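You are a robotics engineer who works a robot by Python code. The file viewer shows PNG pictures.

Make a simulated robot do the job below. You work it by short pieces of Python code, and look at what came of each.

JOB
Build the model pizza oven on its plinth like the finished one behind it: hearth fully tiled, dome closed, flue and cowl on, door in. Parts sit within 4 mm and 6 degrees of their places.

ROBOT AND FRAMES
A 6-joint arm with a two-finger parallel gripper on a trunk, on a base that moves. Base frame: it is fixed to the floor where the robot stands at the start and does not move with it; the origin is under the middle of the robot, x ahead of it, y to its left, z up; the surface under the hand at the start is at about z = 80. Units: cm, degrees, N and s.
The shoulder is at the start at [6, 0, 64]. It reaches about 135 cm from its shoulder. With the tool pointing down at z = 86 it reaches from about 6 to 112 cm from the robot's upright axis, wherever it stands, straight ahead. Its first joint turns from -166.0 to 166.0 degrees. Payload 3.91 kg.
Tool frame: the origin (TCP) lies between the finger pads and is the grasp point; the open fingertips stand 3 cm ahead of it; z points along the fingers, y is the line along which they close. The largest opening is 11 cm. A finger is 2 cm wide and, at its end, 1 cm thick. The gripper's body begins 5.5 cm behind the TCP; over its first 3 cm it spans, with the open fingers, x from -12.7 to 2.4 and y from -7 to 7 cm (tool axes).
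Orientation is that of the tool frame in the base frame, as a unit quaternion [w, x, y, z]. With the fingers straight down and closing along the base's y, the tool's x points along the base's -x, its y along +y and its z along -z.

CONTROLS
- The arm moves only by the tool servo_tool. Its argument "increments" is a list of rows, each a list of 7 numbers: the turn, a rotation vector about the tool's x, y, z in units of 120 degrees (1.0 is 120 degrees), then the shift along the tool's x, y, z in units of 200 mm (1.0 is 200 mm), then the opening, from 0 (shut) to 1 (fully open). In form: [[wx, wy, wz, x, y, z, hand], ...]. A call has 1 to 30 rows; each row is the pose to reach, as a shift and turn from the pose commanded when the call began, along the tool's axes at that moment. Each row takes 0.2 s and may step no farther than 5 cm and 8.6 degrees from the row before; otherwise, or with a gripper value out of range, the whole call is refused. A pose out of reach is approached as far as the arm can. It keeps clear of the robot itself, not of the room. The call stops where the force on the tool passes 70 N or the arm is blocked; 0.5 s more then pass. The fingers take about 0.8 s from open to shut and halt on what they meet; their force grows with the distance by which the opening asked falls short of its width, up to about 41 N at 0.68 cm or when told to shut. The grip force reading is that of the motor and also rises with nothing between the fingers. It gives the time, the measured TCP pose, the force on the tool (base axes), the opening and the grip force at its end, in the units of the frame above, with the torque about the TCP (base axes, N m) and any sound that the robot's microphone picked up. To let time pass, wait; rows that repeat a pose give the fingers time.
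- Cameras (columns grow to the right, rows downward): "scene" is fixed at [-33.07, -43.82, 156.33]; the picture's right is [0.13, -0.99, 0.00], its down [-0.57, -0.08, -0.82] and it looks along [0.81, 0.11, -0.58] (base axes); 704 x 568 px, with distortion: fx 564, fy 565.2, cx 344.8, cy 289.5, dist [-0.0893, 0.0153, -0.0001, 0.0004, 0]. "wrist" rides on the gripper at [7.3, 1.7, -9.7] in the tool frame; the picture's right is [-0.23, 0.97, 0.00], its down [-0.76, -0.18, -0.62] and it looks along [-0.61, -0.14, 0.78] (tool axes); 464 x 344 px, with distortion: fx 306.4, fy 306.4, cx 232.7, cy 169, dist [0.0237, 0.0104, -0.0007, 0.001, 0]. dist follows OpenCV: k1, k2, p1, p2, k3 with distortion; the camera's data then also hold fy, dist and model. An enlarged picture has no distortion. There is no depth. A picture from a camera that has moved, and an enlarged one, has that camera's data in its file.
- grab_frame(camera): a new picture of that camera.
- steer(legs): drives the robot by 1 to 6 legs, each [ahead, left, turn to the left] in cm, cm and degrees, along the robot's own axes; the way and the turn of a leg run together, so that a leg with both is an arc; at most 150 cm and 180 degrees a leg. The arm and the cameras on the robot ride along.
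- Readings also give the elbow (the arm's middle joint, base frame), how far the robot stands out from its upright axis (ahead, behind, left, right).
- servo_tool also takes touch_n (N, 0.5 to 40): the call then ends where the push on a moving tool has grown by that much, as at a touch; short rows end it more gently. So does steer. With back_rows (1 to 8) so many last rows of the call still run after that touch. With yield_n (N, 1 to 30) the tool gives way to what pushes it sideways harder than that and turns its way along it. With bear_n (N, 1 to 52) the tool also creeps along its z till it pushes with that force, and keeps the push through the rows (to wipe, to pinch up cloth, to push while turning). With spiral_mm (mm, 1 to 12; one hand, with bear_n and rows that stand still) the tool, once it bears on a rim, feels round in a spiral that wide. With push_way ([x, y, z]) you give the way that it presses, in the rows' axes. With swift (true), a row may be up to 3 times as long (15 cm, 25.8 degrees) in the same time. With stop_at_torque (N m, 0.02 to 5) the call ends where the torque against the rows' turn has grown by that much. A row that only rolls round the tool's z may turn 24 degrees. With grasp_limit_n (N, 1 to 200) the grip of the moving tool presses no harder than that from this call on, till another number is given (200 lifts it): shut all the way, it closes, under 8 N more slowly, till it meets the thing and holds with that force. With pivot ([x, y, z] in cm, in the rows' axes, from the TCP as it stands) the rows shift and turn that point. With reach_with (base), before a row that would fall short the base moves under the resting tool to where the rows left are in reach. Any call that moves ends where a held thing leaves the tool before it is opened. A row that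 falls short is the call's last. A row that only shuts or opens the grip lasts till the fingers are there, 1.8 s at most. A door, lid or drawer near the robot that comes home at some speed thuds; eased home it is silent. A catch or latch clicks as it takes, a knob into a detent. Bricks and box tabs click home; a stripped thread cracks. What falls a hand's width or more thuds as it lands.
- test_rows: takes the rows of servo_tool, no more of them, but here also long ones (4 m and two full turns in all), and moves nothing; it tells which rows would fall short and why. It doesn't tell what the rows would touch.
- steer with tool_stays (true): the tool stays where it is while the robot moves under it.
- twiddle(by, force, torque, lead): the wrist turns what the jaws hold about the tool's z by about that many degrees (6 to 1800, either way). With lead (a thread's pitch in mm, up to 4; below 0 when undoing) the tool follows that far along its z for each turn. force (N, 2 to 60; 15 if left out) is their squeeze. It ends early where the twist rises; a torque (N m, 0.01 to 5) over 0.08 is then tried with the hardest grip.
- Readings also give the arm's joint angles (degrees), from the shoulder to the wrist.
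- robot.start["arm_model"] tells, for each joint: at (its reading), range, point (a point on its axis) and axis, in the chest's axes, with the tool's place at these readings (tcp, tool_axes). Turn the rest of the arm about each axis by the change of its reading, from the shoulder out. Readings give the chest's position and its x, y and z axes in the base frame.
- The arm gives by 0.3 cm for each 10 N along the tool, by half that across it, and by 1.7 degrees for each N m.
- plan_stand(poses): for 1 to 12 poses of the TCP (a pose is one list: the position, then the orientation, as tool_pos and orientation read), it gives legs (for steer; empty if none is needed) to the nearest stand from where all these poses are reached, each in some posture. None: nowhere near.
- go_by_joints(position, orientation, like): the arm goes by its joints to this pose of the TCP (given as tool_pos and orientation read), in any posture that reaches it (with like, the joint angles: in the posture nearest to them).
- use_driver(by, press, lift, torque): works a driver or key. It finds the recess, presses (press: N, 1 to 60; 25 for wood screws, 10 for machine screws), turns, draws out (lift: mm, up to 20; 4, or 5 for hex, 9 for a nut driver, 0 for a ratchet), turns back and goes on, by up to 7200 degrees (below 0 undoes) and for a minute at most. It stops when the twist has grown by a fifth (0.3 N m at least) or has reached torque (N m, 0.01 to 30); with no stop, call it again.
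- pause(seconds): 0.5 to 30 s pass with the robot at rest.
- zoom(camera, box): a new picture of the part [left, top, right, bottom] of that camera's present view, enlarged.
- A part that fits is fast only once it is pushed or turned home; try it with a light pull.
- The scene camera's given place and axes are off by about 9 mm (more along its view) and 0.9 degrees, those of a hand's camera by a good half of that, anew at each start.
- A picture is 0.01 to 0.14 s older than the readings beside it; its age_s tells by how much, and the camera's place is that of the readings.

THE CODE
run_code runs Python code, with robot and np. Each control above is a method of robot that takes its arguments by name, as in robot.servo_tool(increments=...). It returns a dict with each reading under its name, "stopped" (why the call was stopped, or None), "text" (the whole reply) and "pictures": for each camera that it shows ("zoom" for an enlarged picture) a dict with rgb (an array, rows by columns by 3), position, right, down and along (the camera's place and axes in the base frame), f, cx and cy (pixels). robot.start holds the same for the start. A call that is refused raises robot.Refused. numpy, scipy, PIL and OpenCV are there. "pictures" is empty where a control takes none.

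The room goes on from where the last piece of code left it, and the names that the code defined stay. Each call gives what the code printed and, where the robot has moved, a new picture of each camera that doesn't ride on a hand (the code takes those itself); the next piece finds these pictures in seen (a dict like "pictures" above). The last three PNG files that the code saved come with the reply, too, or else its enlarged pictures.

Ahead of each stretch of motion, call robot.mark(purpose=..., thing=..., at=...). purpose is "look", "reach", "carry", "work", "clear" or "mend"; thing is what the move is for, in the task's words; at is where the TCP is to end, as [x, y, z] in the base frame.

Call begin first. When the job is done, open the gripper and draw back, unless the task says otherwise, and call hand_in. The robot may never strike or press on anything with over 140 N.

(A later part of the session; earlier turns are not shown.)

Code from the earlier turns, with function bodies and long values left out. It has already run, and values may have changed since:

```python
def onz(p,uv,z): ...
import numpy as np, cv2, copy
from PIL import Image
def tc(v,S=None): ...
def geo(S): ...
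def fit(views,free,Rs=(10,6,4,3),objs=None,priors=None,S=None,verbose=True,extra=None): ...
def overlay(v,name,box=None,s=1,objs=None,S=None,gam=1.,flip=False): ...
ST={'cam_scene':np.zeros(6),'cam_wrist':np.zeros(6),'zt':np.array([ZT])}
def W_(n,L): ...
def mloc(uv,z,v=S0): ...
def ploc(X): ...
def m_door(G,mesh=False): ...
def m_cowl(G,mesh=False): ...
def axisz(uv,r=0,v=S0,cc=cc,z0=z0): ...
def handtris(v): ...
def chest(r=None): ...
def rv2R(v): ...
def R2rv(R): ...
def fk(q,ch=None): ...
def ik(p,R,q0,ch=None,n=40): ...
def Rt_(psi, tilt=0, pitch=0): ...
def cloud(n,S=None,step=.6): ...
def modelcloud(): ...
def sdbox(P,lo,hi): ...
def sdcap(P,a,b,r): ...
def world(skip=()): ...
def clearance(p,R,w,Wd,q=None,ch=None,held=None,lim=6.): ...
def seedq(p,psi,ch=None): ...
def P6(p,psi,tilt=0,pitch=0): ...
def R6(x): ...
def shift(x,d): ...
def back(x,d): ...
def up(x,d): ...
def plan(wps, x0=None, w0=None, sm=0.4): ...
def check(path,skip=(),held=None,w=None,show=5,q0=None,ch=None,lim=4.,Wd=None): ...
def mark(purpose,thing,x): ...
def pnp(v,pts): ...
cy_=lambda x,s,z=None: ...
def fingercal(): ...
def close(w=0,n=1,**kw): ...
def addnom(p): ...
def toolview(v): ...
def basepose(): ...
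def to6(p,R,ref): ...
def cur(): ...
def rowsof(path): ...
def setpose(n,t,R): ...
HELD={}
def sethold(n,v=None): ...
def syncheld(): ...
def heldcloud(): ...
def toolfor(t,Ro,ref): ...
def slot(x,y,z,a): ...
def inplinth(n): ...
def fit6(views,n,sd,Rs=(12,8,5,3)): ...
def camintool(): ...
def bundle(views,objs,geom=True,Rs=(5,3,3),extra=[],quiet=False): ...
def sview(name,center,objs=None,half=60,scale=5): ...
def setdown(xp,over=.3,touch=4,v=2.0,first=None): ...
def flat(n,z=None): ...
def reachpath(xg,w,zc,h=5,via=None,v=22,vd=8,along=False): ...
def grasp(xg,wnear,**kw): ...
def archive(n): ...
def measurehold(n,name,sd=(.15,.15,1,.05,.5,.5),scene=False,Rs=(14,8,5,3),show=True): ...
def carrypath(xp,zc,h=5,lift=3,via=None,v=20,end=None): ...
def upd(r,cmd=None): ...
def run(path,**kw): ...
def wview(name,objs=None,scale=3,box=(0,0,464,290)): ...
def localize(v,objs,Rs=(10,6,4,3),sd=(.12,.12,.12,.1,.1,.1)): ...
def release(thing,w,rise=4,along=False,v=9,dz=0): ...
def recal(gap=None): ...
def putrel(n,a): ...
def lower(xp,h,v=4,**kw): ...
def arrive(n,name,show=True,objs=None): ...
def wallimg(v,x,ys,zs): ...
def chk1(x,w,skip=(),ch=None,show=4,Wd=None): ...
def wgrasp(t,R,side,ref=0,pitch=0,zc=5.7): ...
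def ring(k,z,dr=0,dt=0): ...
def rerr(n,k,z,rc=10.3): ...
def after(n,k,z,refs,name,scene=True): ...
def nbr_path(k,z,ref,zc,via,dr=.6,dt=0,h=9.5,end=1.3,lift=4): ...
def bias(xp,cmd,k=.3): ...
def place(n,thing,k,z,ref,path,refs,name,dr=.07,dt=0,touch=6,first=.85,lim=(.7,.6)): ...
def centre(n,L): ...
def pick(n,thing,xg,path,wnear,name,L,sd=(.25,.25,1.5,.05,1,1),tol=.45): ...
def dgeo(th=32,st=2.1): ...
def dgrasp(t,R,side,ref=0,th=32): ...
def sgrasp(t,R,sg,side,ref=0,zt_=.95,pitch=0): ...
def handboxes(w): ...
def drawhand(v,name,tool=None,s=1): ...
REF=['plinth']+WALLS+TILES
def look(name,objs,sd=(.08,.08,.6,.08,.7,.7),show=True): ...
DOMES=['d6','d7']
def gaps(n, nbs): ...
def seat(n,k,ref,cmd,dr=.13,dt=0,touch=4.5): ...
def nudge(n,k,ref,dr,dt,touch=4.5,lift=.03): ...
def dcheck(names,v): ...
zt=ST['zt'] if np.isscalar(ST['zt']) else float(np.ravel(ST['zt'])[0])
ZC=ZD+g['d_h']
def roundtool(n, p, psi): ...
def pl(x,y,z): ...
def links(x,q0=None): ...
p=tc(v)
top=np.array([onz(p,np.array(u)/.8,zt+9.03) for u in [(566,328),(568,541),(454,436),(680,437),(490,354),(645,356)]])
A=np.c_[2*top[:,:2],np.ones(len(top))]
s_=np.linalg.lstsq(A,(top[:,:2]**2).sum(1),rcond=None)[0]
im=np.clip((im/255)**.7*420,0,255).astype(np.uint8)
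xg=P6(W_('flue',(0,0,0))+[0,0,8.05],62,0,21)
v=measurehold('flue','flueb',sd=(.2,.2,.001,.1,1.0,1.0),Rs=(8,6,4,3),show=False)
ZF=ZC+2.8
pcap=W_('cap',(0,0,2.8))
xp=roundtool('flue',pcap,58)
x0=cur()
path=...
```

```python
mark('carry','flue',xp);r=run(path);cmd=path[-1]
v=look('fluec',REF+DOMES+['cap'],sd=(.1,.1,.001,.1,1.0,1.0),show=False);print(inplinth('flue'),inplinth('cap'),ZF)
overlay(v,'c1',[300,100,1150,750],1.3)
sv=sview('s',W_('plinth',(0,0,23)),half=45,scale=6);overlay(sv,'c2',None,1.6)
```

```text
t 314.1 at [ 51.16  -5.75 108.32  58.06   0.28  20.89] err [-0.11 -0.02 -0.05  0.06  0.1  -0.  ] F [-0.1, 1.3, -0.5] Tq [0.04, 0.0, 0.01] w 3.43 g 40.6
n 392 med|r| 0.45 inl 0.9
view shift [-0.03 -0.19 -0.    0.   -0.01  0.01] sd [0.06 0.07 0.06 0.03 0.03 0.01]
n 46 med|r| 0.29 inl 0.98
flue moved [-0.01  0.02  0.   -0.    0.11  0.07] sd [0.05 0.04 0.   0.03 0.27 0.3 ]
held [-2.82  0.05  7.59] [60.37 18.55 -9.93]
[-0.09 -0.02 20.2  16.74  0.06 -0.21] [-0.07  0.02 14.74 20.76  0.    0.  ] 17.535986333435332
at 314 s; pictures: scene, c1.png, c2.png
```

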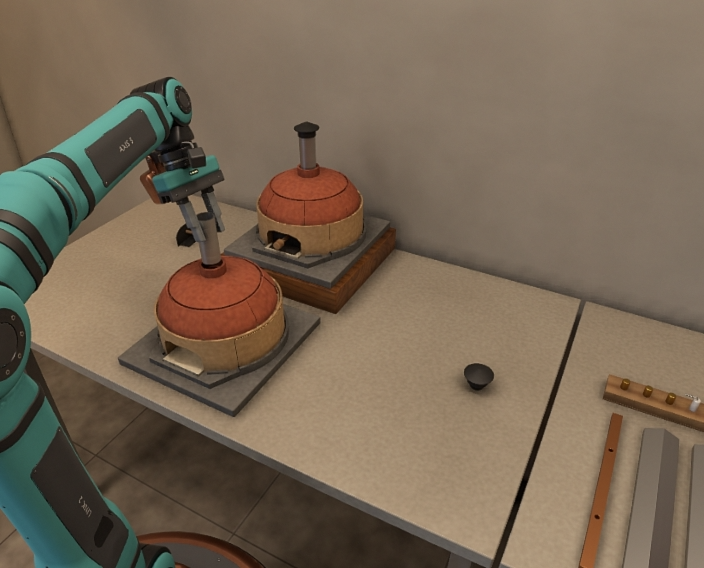

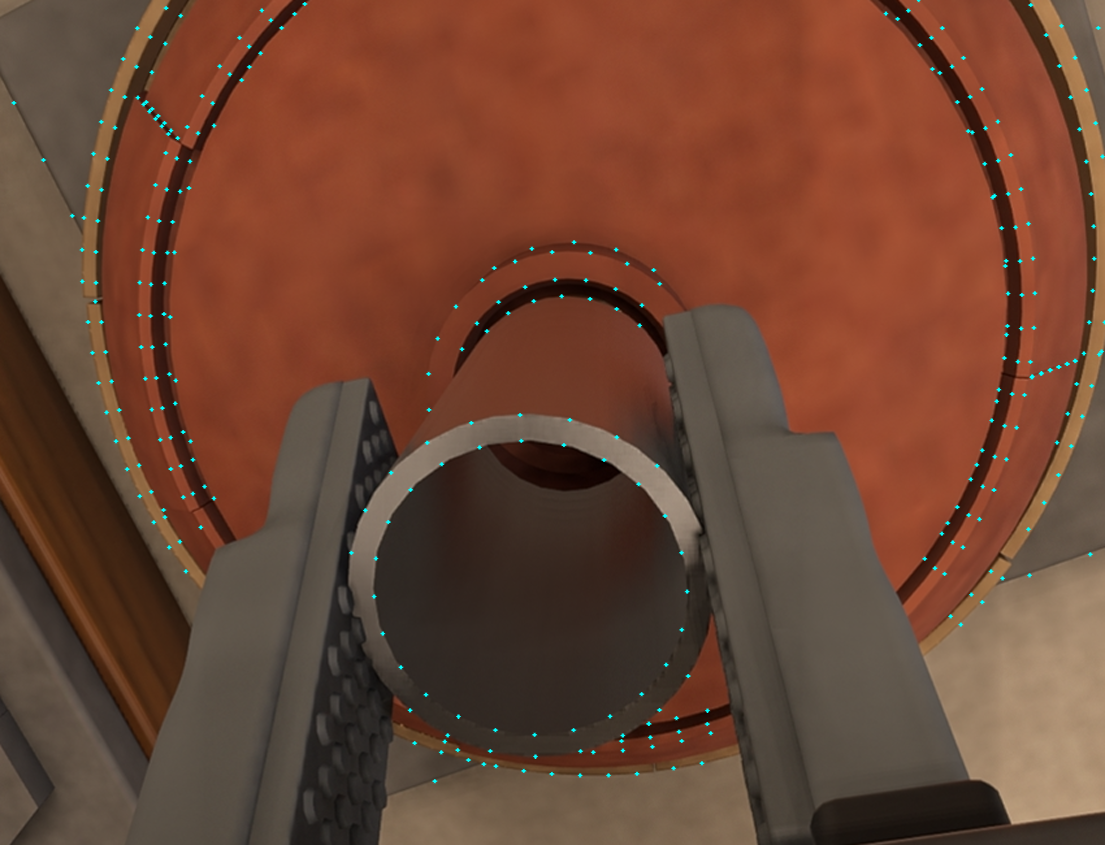

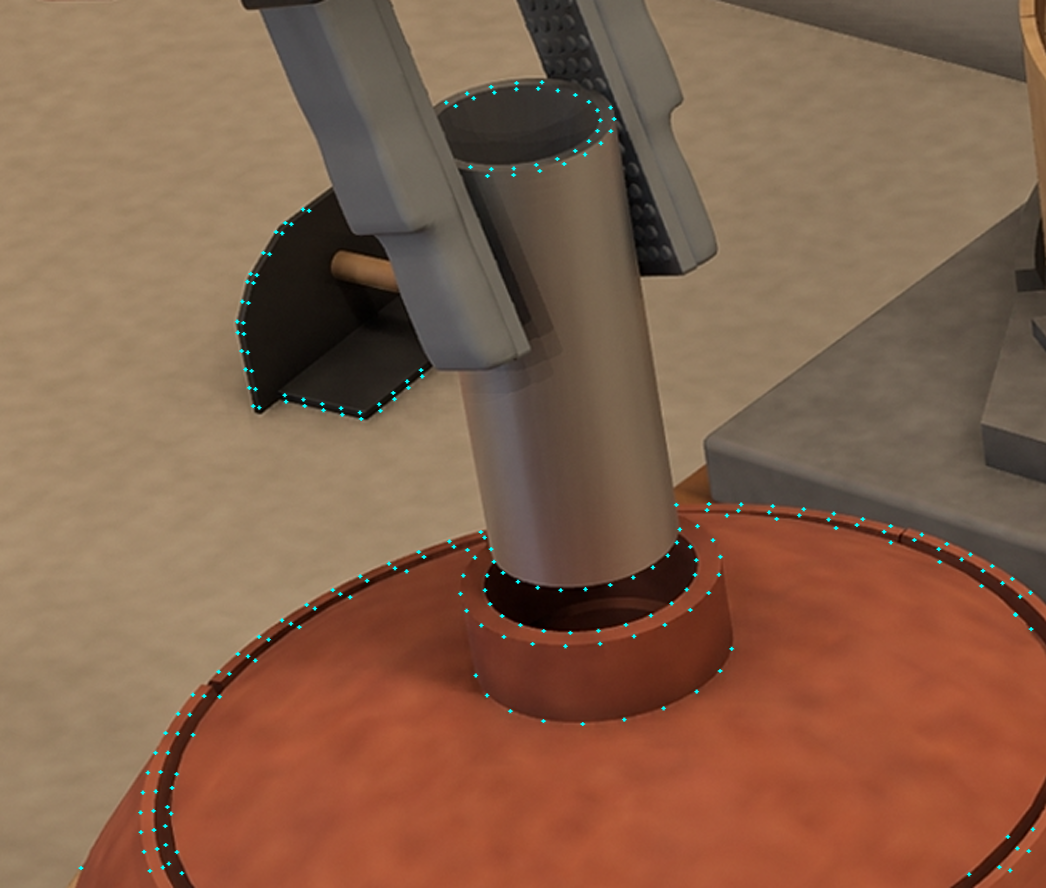

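```python
xq=xp.copy()
r=run(plan([(up(xq,1.5),0,2.4),(xq,0,2.4),(up(xq,-.4),0,2)],sm=.2),touch_n=4)
v=look('flued',REF+DOMES+['cap'],sd=(.1,.1,.001,.1,1.0,1.0),show=False);print(inplinth('flue'),inplinth('cap'),ZF)
overlay(v,'c1',[300,100,1150,750],1.0)
sv=sview('s',W_('plinth',(0,0,23)),half=45,scale=6);overlay(sv,'c2',None,1.3)
```

```text
STOPPED stopped in row 8: the force on the tool changed by as much as was asked; the commanded pos
t 316.4 at [ 51.17  -5.71 105.59  58.06   0.28  20.91] err [-0.09  0.01  0.32  0.06  0.1   0.02] F [0.3, 0.6, 1.3] Tq [-0.05, 0.0, 0.0] w 3.43 g 40.7
n 355 med|r| 0.49 inl 0.92
view shift [-0.03 -0.17 -0.02 -0.    0.01  0.06] sd [0.06 0.07 0.06 0.03 0.03 0.01]
n 44 med|r| 0.28 inl 0.98
flue moved [-0.01  0.01  0.   -0.    0.03  0.07] sd [0.06 0.05 0.   0.03 0.32 0.39]
held [-2.82  0.06  7.59] [60.36 18.58 -9.86]
[-0.11  0.04 17.51 16.72  0.06 -0.12] [-0.07  0.02 14.74 20.76  0.    0.  ] 17.535986333435332
at 316 s; pictures: scene, c1.png, c2.png
```

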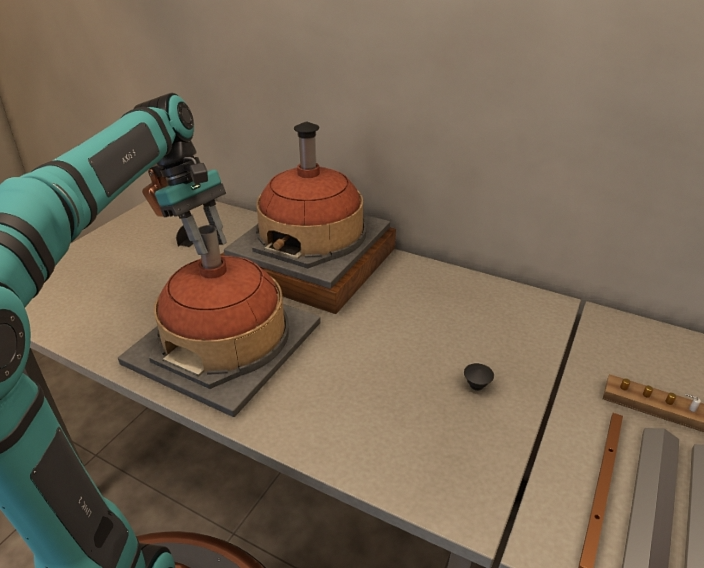

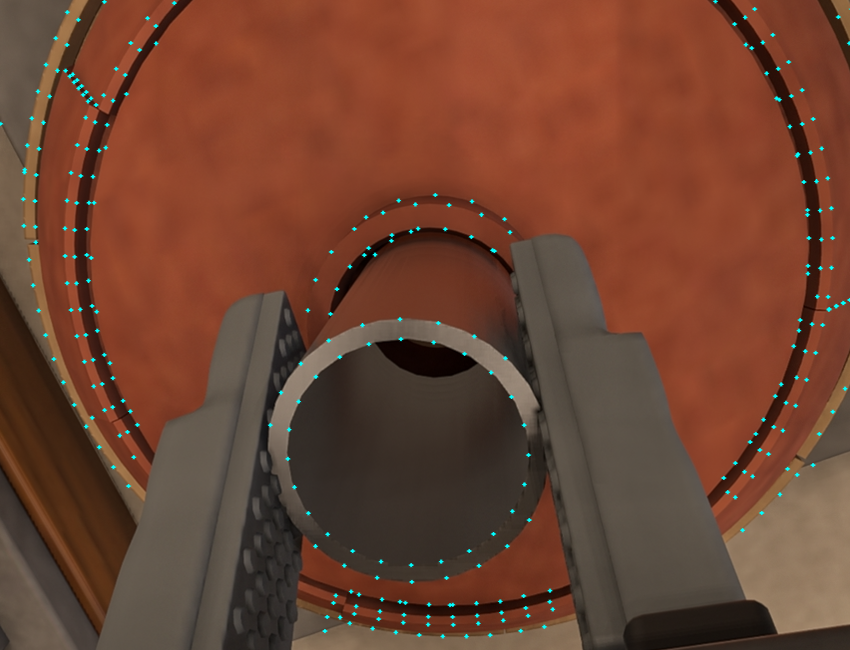

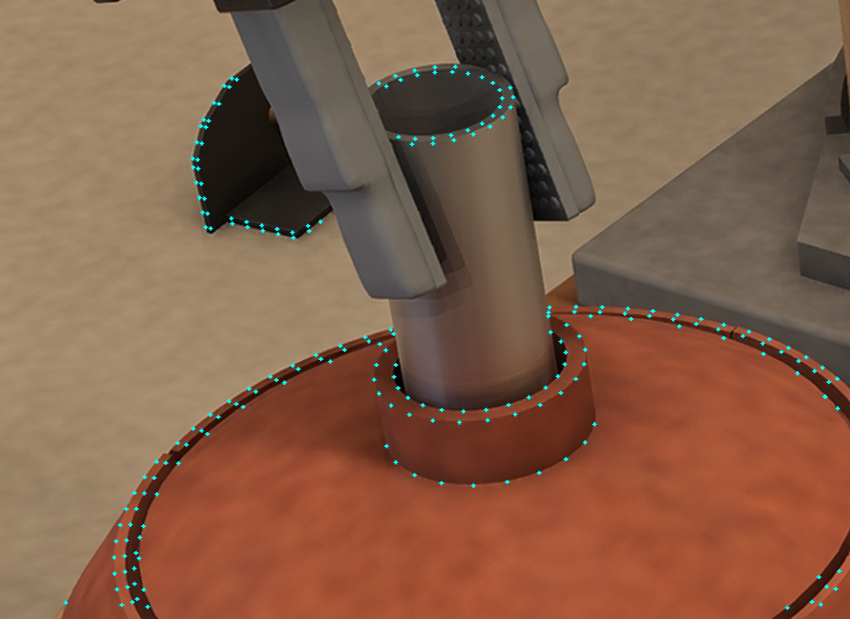

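```python
release('flue',5.6,6,along=True)
flat('flue',ZF);HELD.clear();v=wview('fluee');localize(v,REF+DOMES+['cap'])
sv=sview('s',W_('plinth',(0,0,23)),half=45,scale=6)
ST['o_flue']=np.r_[ST['o_flue'][:4],0,0]
fit([v,sv],[('o_flue',None)],Rs=(6,4,3),objs=['flue'],priors={'o_flue':(ST['o_flue'].copy(),np.array([.1,.1,.001,.05,.5,.5]))});print(inplinth('flue'),ploc(W_('flue',(0,0,9))))
overlay(v,'c1',[300,0,1150,650],1.0)
sc=sview('cowl_s',W_('cowl',(0,0,2.3)),half=28,scale=6)
sm_=sview('cowl_m',W_('plinth',(35.1,0,33)),half=28,scale=6)
a=sc['rgb'];b=sm_['rgb'];h=min(a.shape[0],b.shape[0])
im=np.hstack([a[:h],b[:h]]).astype(float);Image.fromarray(np.clip((im/255)**.6*290,0,255).astype(np.uint8)).resize((im.shape[1]*2,h*2),Image.LANCZOS).save('c2.png')
overlay(sc,'c3',None,2)
```

```text
t 318.9 at [ 52.24  -3.99 111.25  58.07   0.33  20.93] err [-0.06 -0.11 -0.01  0.03 -0.11  0.09] F [-0.6, 0.0, -0.5] Tq [-0.02, 0.0, -0.01] w 5.62 g 0.0
n 372 med|r| 0.49 inl 0.91
view shift [-0.   -0.1  -0.   -0.    0.02 -0.03] sd [0.07 0.07 0.07 0.04 0.04 0.02]
n 102 med|r| 0.47 inl 1.0
[-0.13  0.02 17.59 16.72 -0.05 -0.03] [-0.13  0.03 26.59]
at 319 s; pictures: scene, c1.png, c3.png
```

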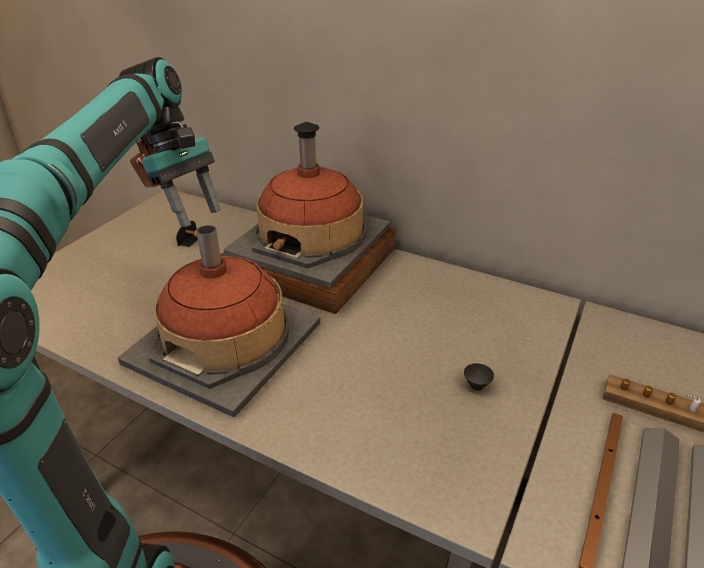

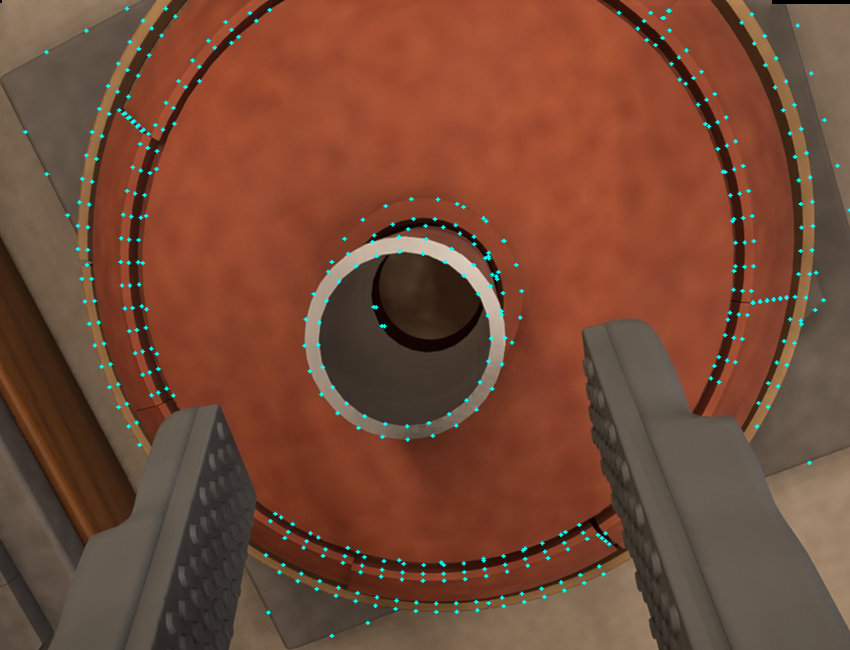

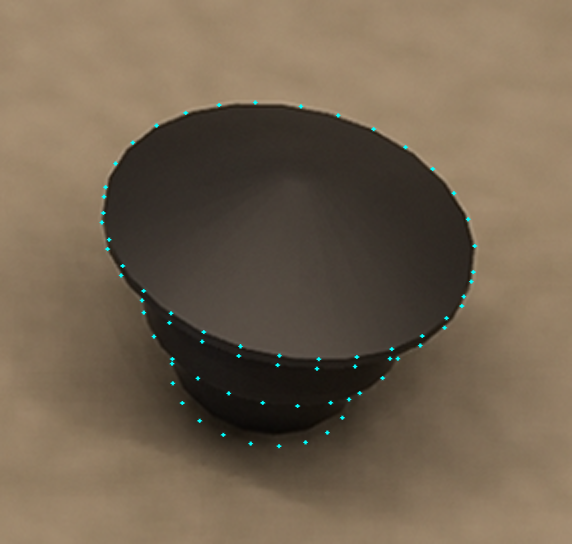

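```python
flat('flue',ZF)
Image.fromarray(np.clip((im/255)**.6*290,0,255).astype(np.uint8)).resize((im.shape[1]*2,h*2),Image.LANCZOS).save('c4.png')
n='cowl';pk=W_('cowl',(0,0,3.23));xg=back(P6(pk,58,0,-20),1.3);xa=back(xg,5);x0=cur();print(xg,xa)
path=plan([(P6([51.5,-11,112.5],58,0,14),6.2,16),(P6([47.5,-36,106],58,0,-4),7.4,24),(P6([44.2,-55,95],58,0,-18),7.6,22),(xa,7.6,14),(back(xg,2),7.4,9),(xg,7.4,6)]);print(len(path))
check(path,show=10)
```

```text
[ 44.58 -57.31  84.49  58.     0.   -20.  ] [ 43.67 -58.76  89.19  58.     0.   -20.  ]
21
rows 21 ikerr 0.01 jmargin [102.  74.  50. 146.  12.  48.] | f-/cowl 0.9@18, f+/cowl 0.9@18, F+/cowl 0.97@20, F-/cowl 0.99@20, f+/table 1.29@20, f-/table 1.29@20, f+/flue 1.86@0, f-/flue 2.28@0, F+/table 3.32@20, F-/table 3.32@20
at 319 s; pictures: none, as the robot has not moved
```

```python
mark('reach','cowl',xg);r=run(path)
v=wview('cowla');e0=ST['o_cowl'].copy()
fit([v],[('o_cowl',[0,1])],Rs=(24,16,10,6,3),objs=['cowl']);print(e0,ST['o_cowl'],cur()-xg)
overlay(v,'c2',[400,200,1050,750],1.6)
im=v['rgb'][200:750,400:1050].astype(float);im=np.clip((im/255)**.6*330,0,255).astype(np.uint8);Image.fromarray(im).resize((1040,880),Image.LANCZOS).save('c1.png')
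```

```text
t 323.9 at [ 44.54 -57.26  84.27  58.03  -0.28 -20.11] err [-0.04  0.05 -0.22  0.03 -0.28 -0.11] F [-0.7, -0.2, 0.0] Tq [0.01, 0.01, 0.0] w 7.5 g 0.0
n 40 med|r| 0.76 inl 0.78
[ 44.81 -56.93   0.     0.  ] [ 44.82 -57.     0.     0.  ] [-0.04  0.05 -0.22  0.03 -0.28 -0.11]
at 324 s; pictures: scene, c2.png, c1.png
```

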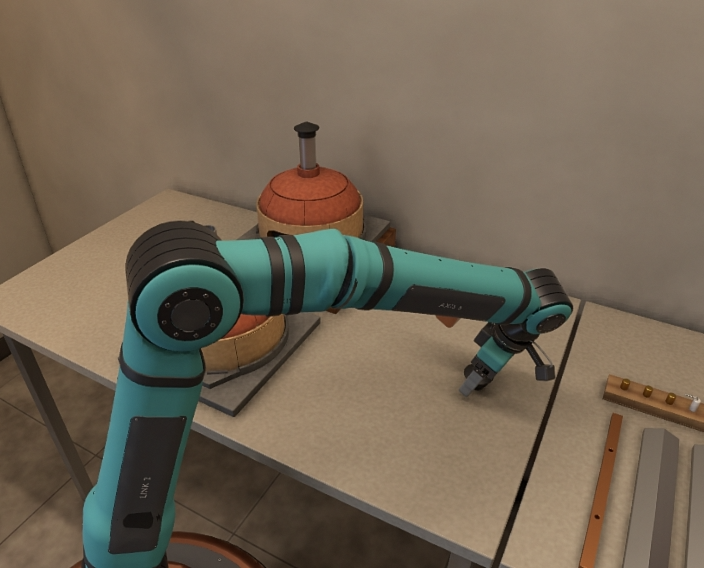

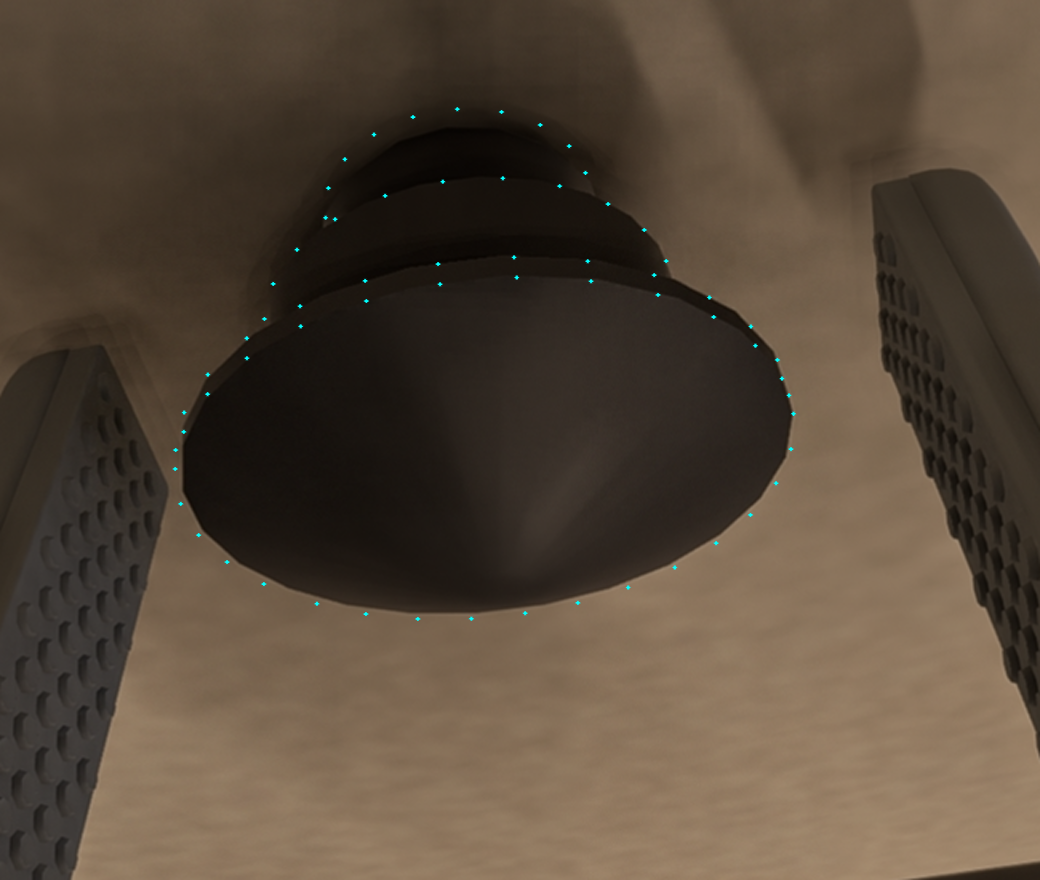

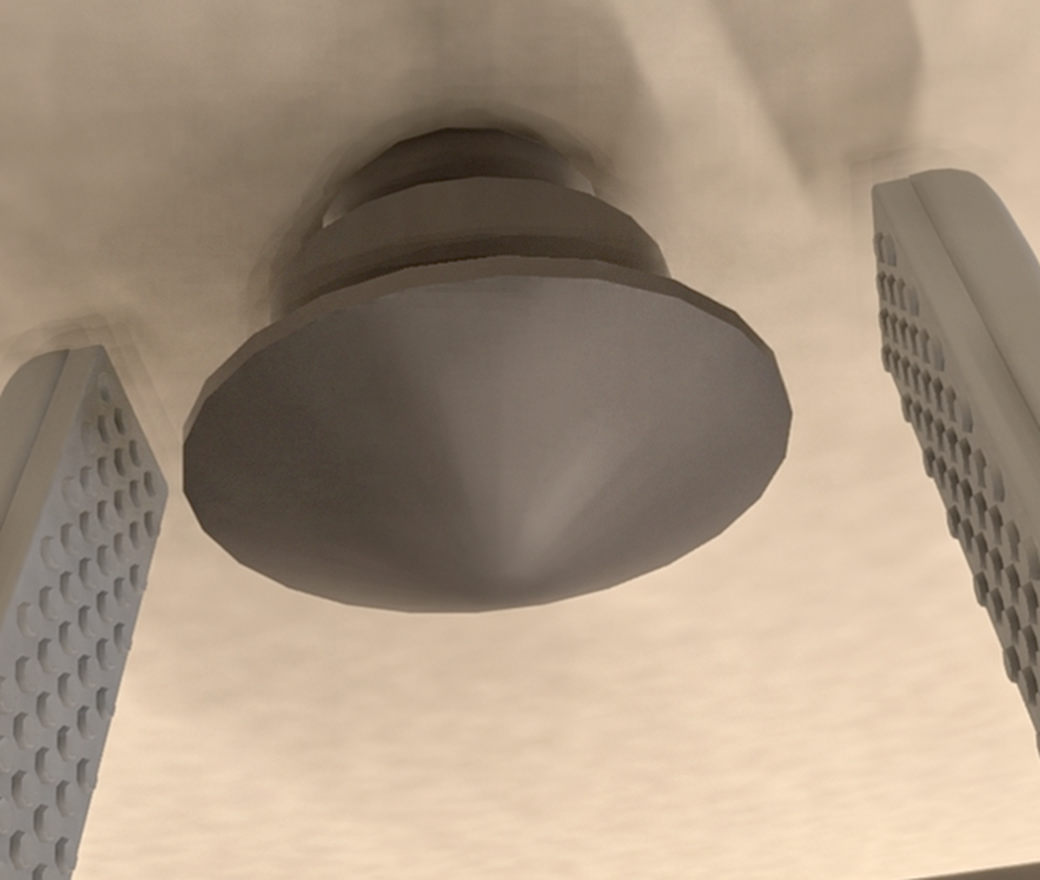

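```python
def setg(k,x): ST['g_'+k]=np.array([x]) if isinstance(ST['g_'+k],np.ndarray) else x
setg('k_rp',1.12)
kv='v_cowla'
free=[('o_cowl',[0,1]),(kv,None)]+[('g_'+k,None) for k in('k_rp','k_R','k_h1','k_e','k_hs','k_rs')]
pri={kv:(ST[kv].copy(),np.array([.1,.1,.1,.1,.1,.1]))}
for k,s in (('k_rp',.15),('k_R',.05),('k_h1',.08),('k_e',.03),('k_hs',.05),('k_rs',.05)): pri['g_'+k]=(np.atleast_1d(ST['g_'+k]).copy(),np.array([s]))
fit([v,sc],free,Rs=(10,6,4,3),objs=['cowl'],priors=pri);g=geo(ST);print({k:round(float(x),2) for k,x in g.items() if k[0]=='k'},ST['o_cowl'],ST[kv])
overlay(v,'c2',[400,200,1050,750],1.4);overlay(sc,'c3',None,2)
```

```text
n 120 med|r| 0.22 inl 0.98
{'k_R': 2.78, 'k_h1': 3.11, 'k_e': 0.19, 'k_hs': 1.51, 'k_rs': 1.99, 'k_rp': 1.14, 'k_h': 4.6} [ 44.83 -56.94   0.     0.  ] [-0.12 -0.07 -0.01 -0.02  0.03  0.23]
at 324 s; pictures: c2.png, c3.png
```

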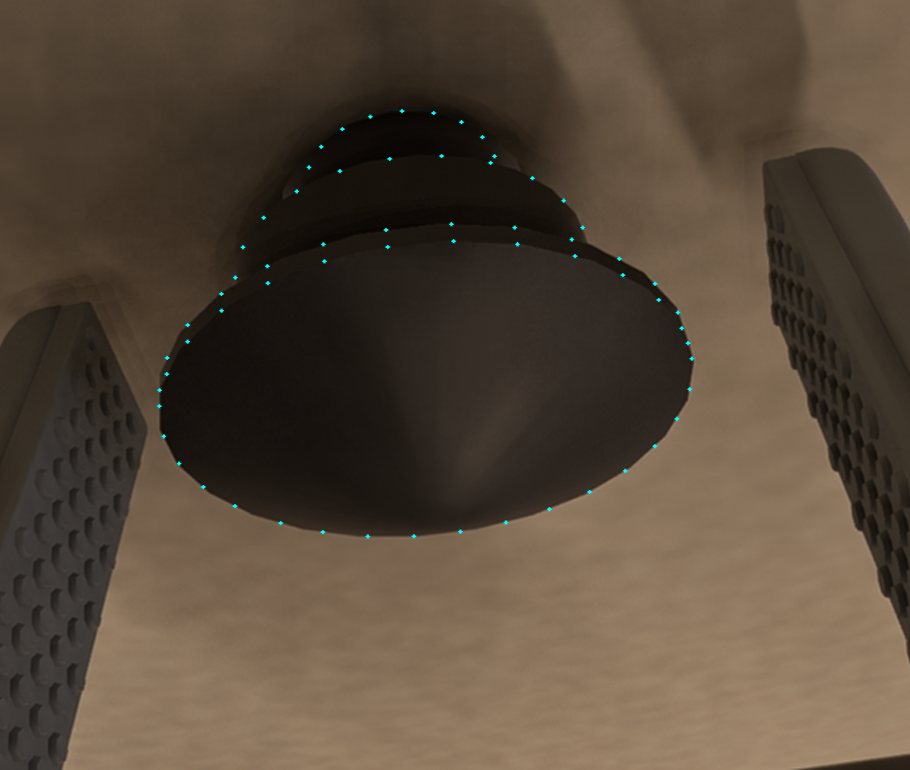

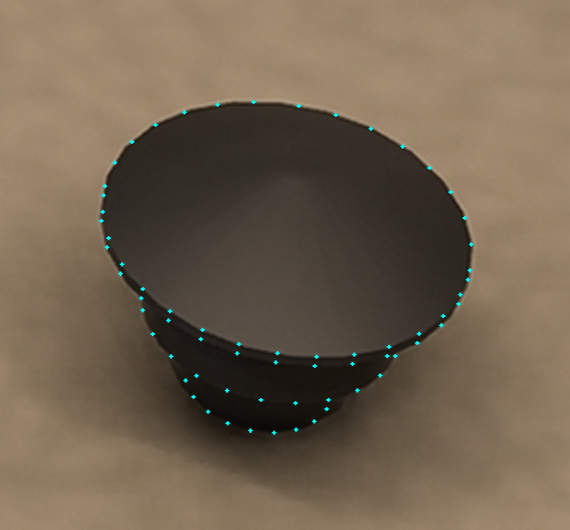

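```python
localize(v,['cowl'],Rs=(4,3),sd=(.05,.05,.05,.05,.05,.05));archive('cowl')
xg=back(P6(W_('cowl',(0,0,3.2)),58,0,-20),1.3)
r=grasp(xg,6.3,grasp_limit_n=25)
centre('cowl',(0,0,3.2))
v=measurehold('cowl','cowlb',sd=(.2,.2,.001,.1,2.0,2.0),Rs=(14,8,6,4,3),show=False)
print(ST['o_cowl']);overlay(v,'c1',[400,200,1050,750],1.4)
```

```text
n 57 med|r| 0.33 inl 0.98
view shift [ 0. -0.  0. -0. -0.  0.] sd [0.05 0.05 0.05 0.02 0.02 0.02]
t 325.4 at [ 44.58 -57.23  84.37  58.04  -0.18 -19.93] err [-0.02  0.09 -0.09  0.04 -0.18  0.07] F [0.0, 0.0, 1.7] Tq [-0.01, 0.01, 0.04] w 5.47 g 23.6 mean force: [0.08, -0.09, 0.29]
n 48 med|r| 0.29 inl 0.94
cowl moved [-0.06 -0.05  0.   -0.13  0.08  0.11] sd [0.04 0.05 0.   0.04 0.38 0.35]
held [1.23 0.01 4.3 ] [ 56.43 -16.82  10.82]
[ 44.72 -56.95   0.    -0.13   0.08   0.11]
at 325 s; pictures: scene, c1.png
```

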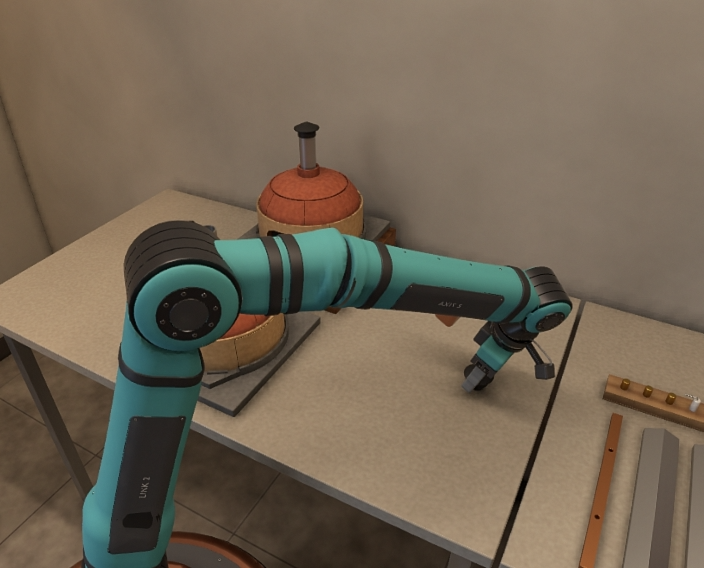

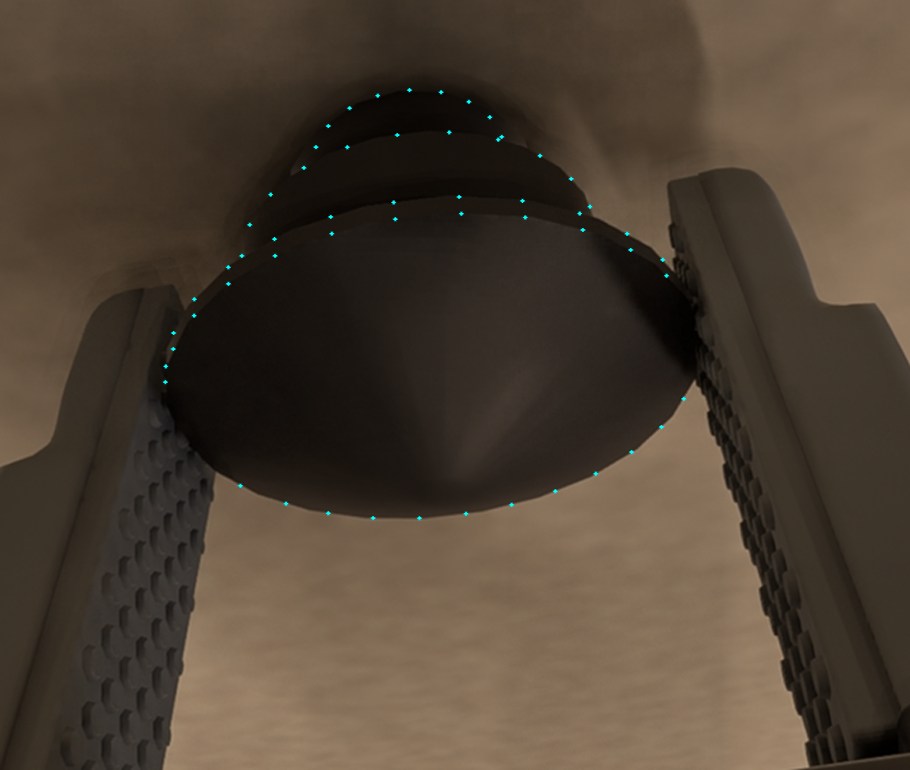

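```python
pk=W_('flue',(0,0,9.0-1.5));ZK=ZF+7.5
xp=roundtool('cowl',pk,58);x0=cur();print(xp)
path=plan([(up(x0,3.5),0,9),(P6([45.5,-52,98],58,0,-20),0,18),(P6([48,-32,111],58,0,-20),0,22),(P6(xp[:3]+[-.7,-6,5.2],*xp[3:]),0,20),(up(xp,4.3),0,10),(up(xp,2.3),0,6)]);print(len(path))
check(path,skip=('cowl',),held=heldcloud(),w=5.5,show=8)
```

```text
[ 51.01  -6.04 109.54  58.    -0.04 -19.92]
23
rows 23 ikerr 0.01 jmargin [103.  68.  46. 144.  19.  48.] | held/flue 0.76@22, f-/table 1.6@0, f+/table 1.62@0, f+/flue 2.26@22, f-/flue 2.27@22, F-/table 3.63@0, F+/table 3.65@0
at 325 s; pictures: none, as the robot has not moved
```

```python
mark('carry','cowl',xp);r=run(path);cmd=path[-1]
v=look('cowlc',REF+DOMES+['cap','flue'],sd=(.1,.1,.001,.1,2.0,2.0),show=False);print(inplinth('cowl'),ploc(pk))
overlay(v,'c1',[300,0,1150,650],1.2)
sv=sview('s',W_('plinth',(0,0,27)),half=35,scale=6);overlay(sv,'c2',None,1.8)
```

```text
t 331.0 at [ 51.07  -6.03 111.92  57.98   0.01 -19.85] err [ 0.06  0.01  0.08 -0.02  0.05  0.07] F [-0.4, 0.0, 0.5] Tq [0.0, 0.03, 0.01] w 5.47 g 24.1
n 123 med|r| 0.35 inl 0.89
view shift [ 0.1  -0.1  -0.02  0.06  0.02  0.12] sd [0.06 0.05 0.11 0.03 0.03 0.05]
n 48 med|r| 0.21 inl 1.0
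cowl moved [ 0.01  0.02  0.   -0.02  0.05 -0.02] sd [0.03 0.04 0.   0.03 0.32 0.33]
held [1.21 0.01 4.33] [ 56.44 -16.77  10.8 ]
[-0.    0.14 27.55 20.65  0.07 -0.12] [-0.13  0.02 25.04]
at 331 s; pictures: scene, c1.png, c2.png
```

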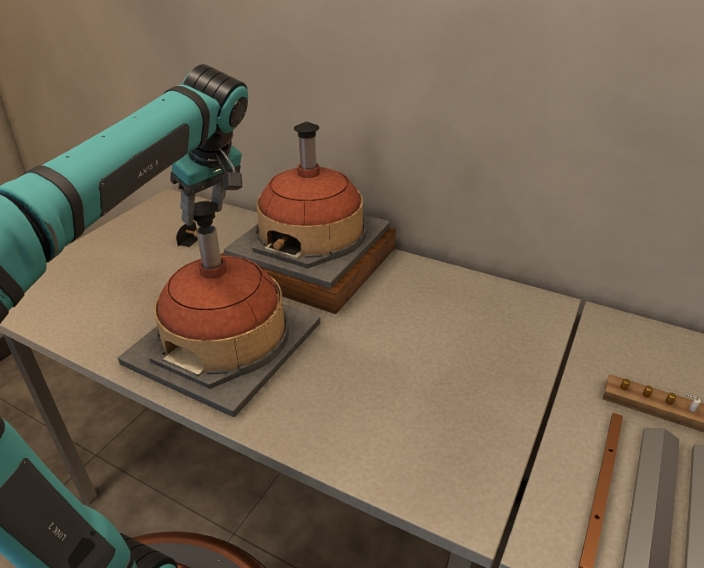

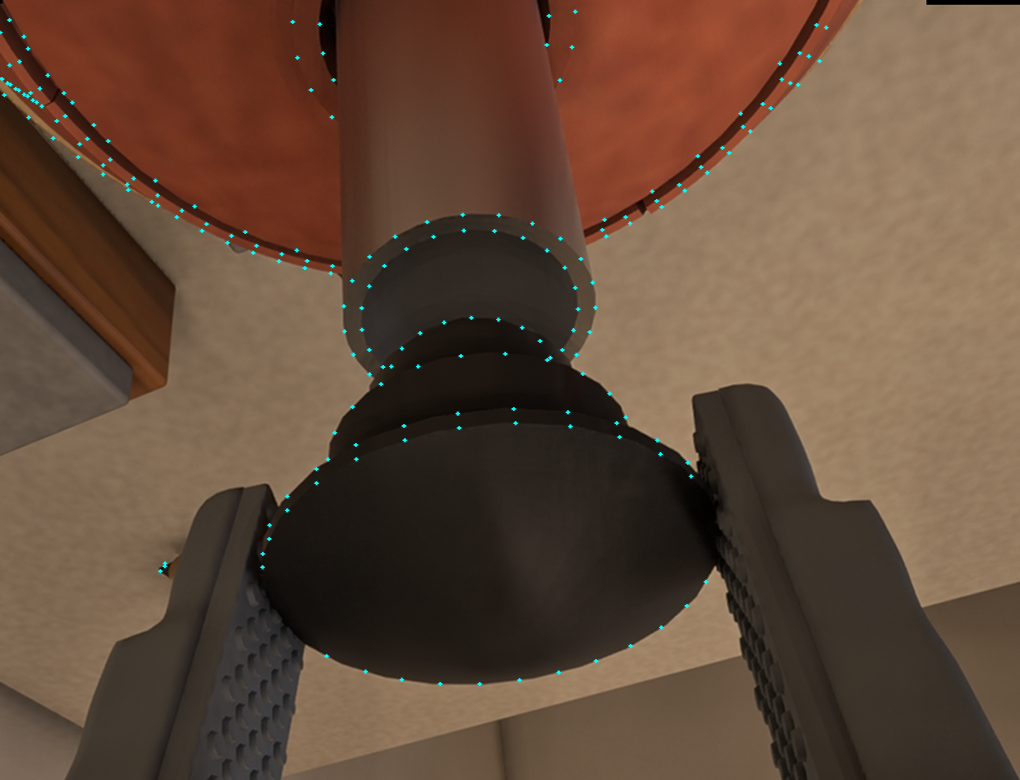

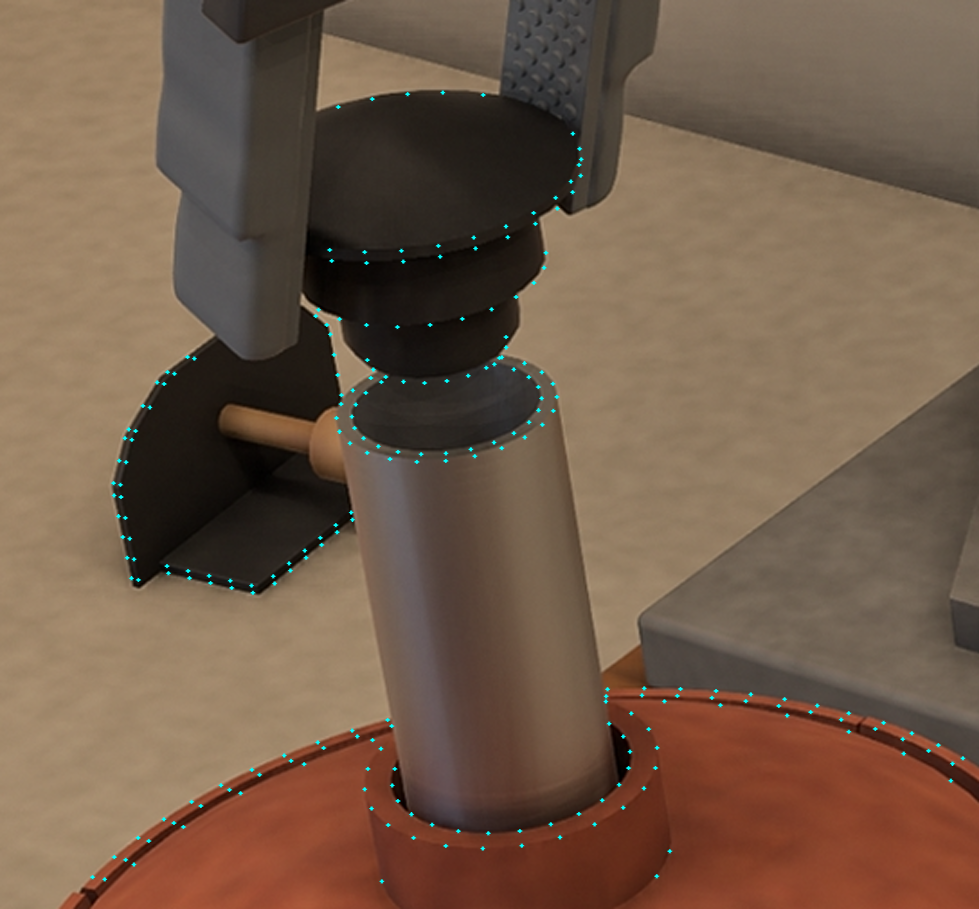

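```python
xq=xp.copy();xq[:2]+=[-.09,-.04]
r=run(plan([(up(xq,1.6),0,2.4),(xq,0,2.2),(up(xq,-.4),0,2)],sm=.2),touch_n=3)
v=look('cowld',REF+DOMES+['cap'],sd=(.1,.1,.001,.1,2.0,2.0),show=False);print(inplinth('cowl'),ploc(pk))
overlay(v,'c1',[300,0,1150,650],1.0)
sv=sview('s',W_('plinth',(0,0,27)),half=35,scale=6);overlay(sv,'c2',None,1.6)
```

```text
STOPPED stopped in row 8: the force on the tool changed by as much as was asked; the commanded pos
t 333.2 at [ 50.75  -6.17 109.47  57.96  -0.09 -19.9 ] err [-0.16 -0.09  0.33 -0.04 -0.05  0.02] F [0.0, -0.6, -0.1] Tq [0.02, 0.0, -0.01] w 5.47 g 23.8
n 131 med|r| 0.3 inl 1.0
view shift [ 0.03 -0.11 -0.01  0.11  0.06  0.09] sd [0.08 0.07 0.11 0.03 0.03 0.04]
n 43 med|r| 0.19 inl 1.0
cowl moved [ 0.01  0.01  0.   -0.    0.09 -0.07] sd [0.04 0.04 0.   0.03 0.33 0.34]
held [1.2  0.01 4.34] [ 56.46 -16.68  10.73]
[-0.21 -0.04 25.05 20.64  0.18 -0.15] [-0.13  0.02 25.04]
at 333 s; pictures: scene, c1.png, c2.png
```

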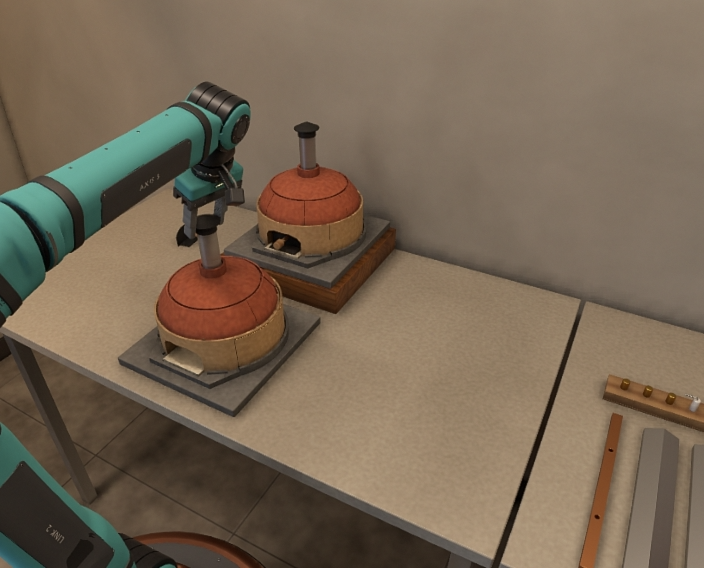

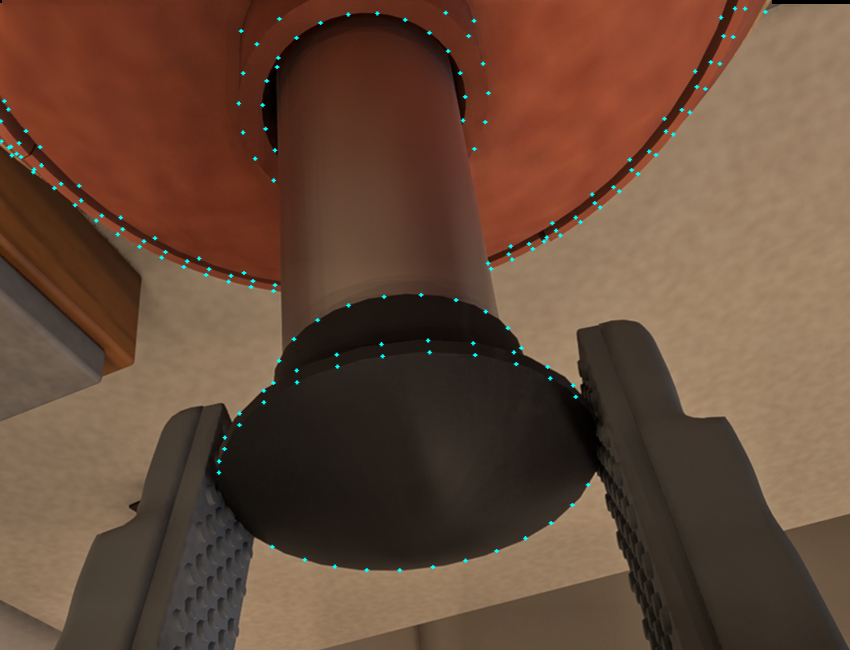

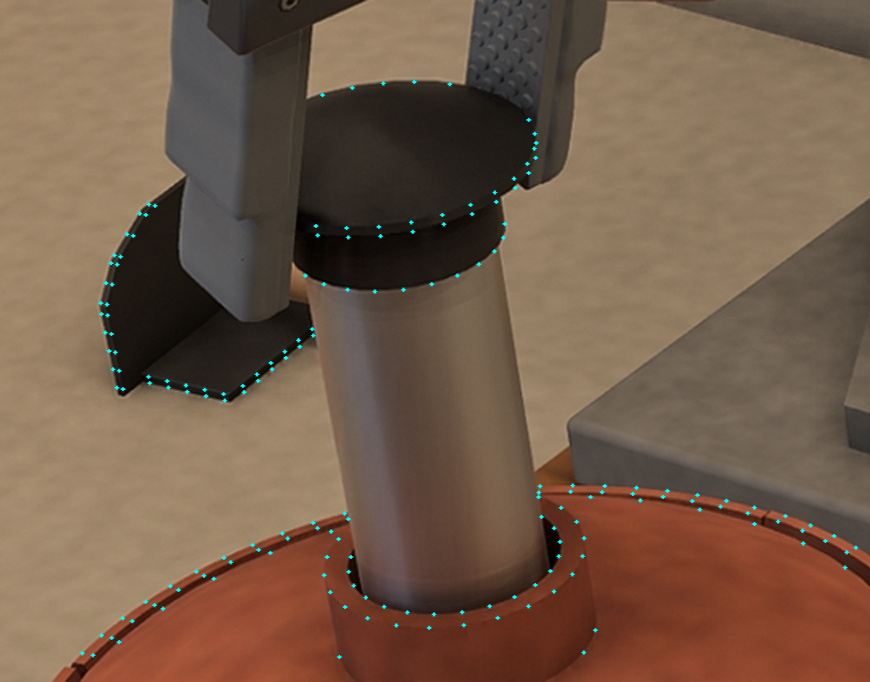

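```python
d=pl(.13,.06,0)-pl(0,0,0);x0=cur();x0[:3]+=d;x1=back(x0,5);mark('clear','cowl',x1)
a=np.array([np.r_[x0,0],np.r_[x0,0],np.r_[x0,5.65],np.r_[x0,6.5],np.r_[x0,7.2]]);b=plan([(x1,7.2,9)],x0=x0,w0=7.2,sm=.2)
r=run(np.vstack([a,b]))
flat('cowl',ZK);HELD.clear();v=wview('cowle');localize(v,REF+DOMES+['cap'])
sv=sview('s',W_('plinth',(0,0,25)),half=45,scale=6)
ST['o_cowl']=np.r_[ST['o_cowl'][:4],0,0]
fit([v,sv],[('o_cowl',None)],Rs=(8,6,4,3),objs=['cowl'],priors={'o_cowl':(ST['o_cowl'].copy(),np.array([.2,.2,.001,.1,1,1]))});print(inplinth('cowl'))
overlay(v,'c1',[300,0,1150,650],1.0);overlay(sv,'c2',None,1.4)
```

```text
t 335.6 at [ 49.96  -7.57 114.26  57.94  -0.09 -19.83] err [-0.15 -0.02 -0.02 -0.01 -0.09  0.16] F [0.6, -0.2, -0.2] Tq [-0.02, -0.01, 0.01] w 7.16 g 0.1
n 118 med|r| 0.46 inl 0.97
view shift [ 0.05 -0.07 -0.    0.02  0.06  0.03] sd [0.09 0.08 0.11 0.05 0.05 0.06]
n 106 med|r| 0.29 inl 0.97
[-0.19 -0.01 25.11 20.64 -0.03  0.01]
at 336 s; pictures: scene, c1.png, c2.png
```

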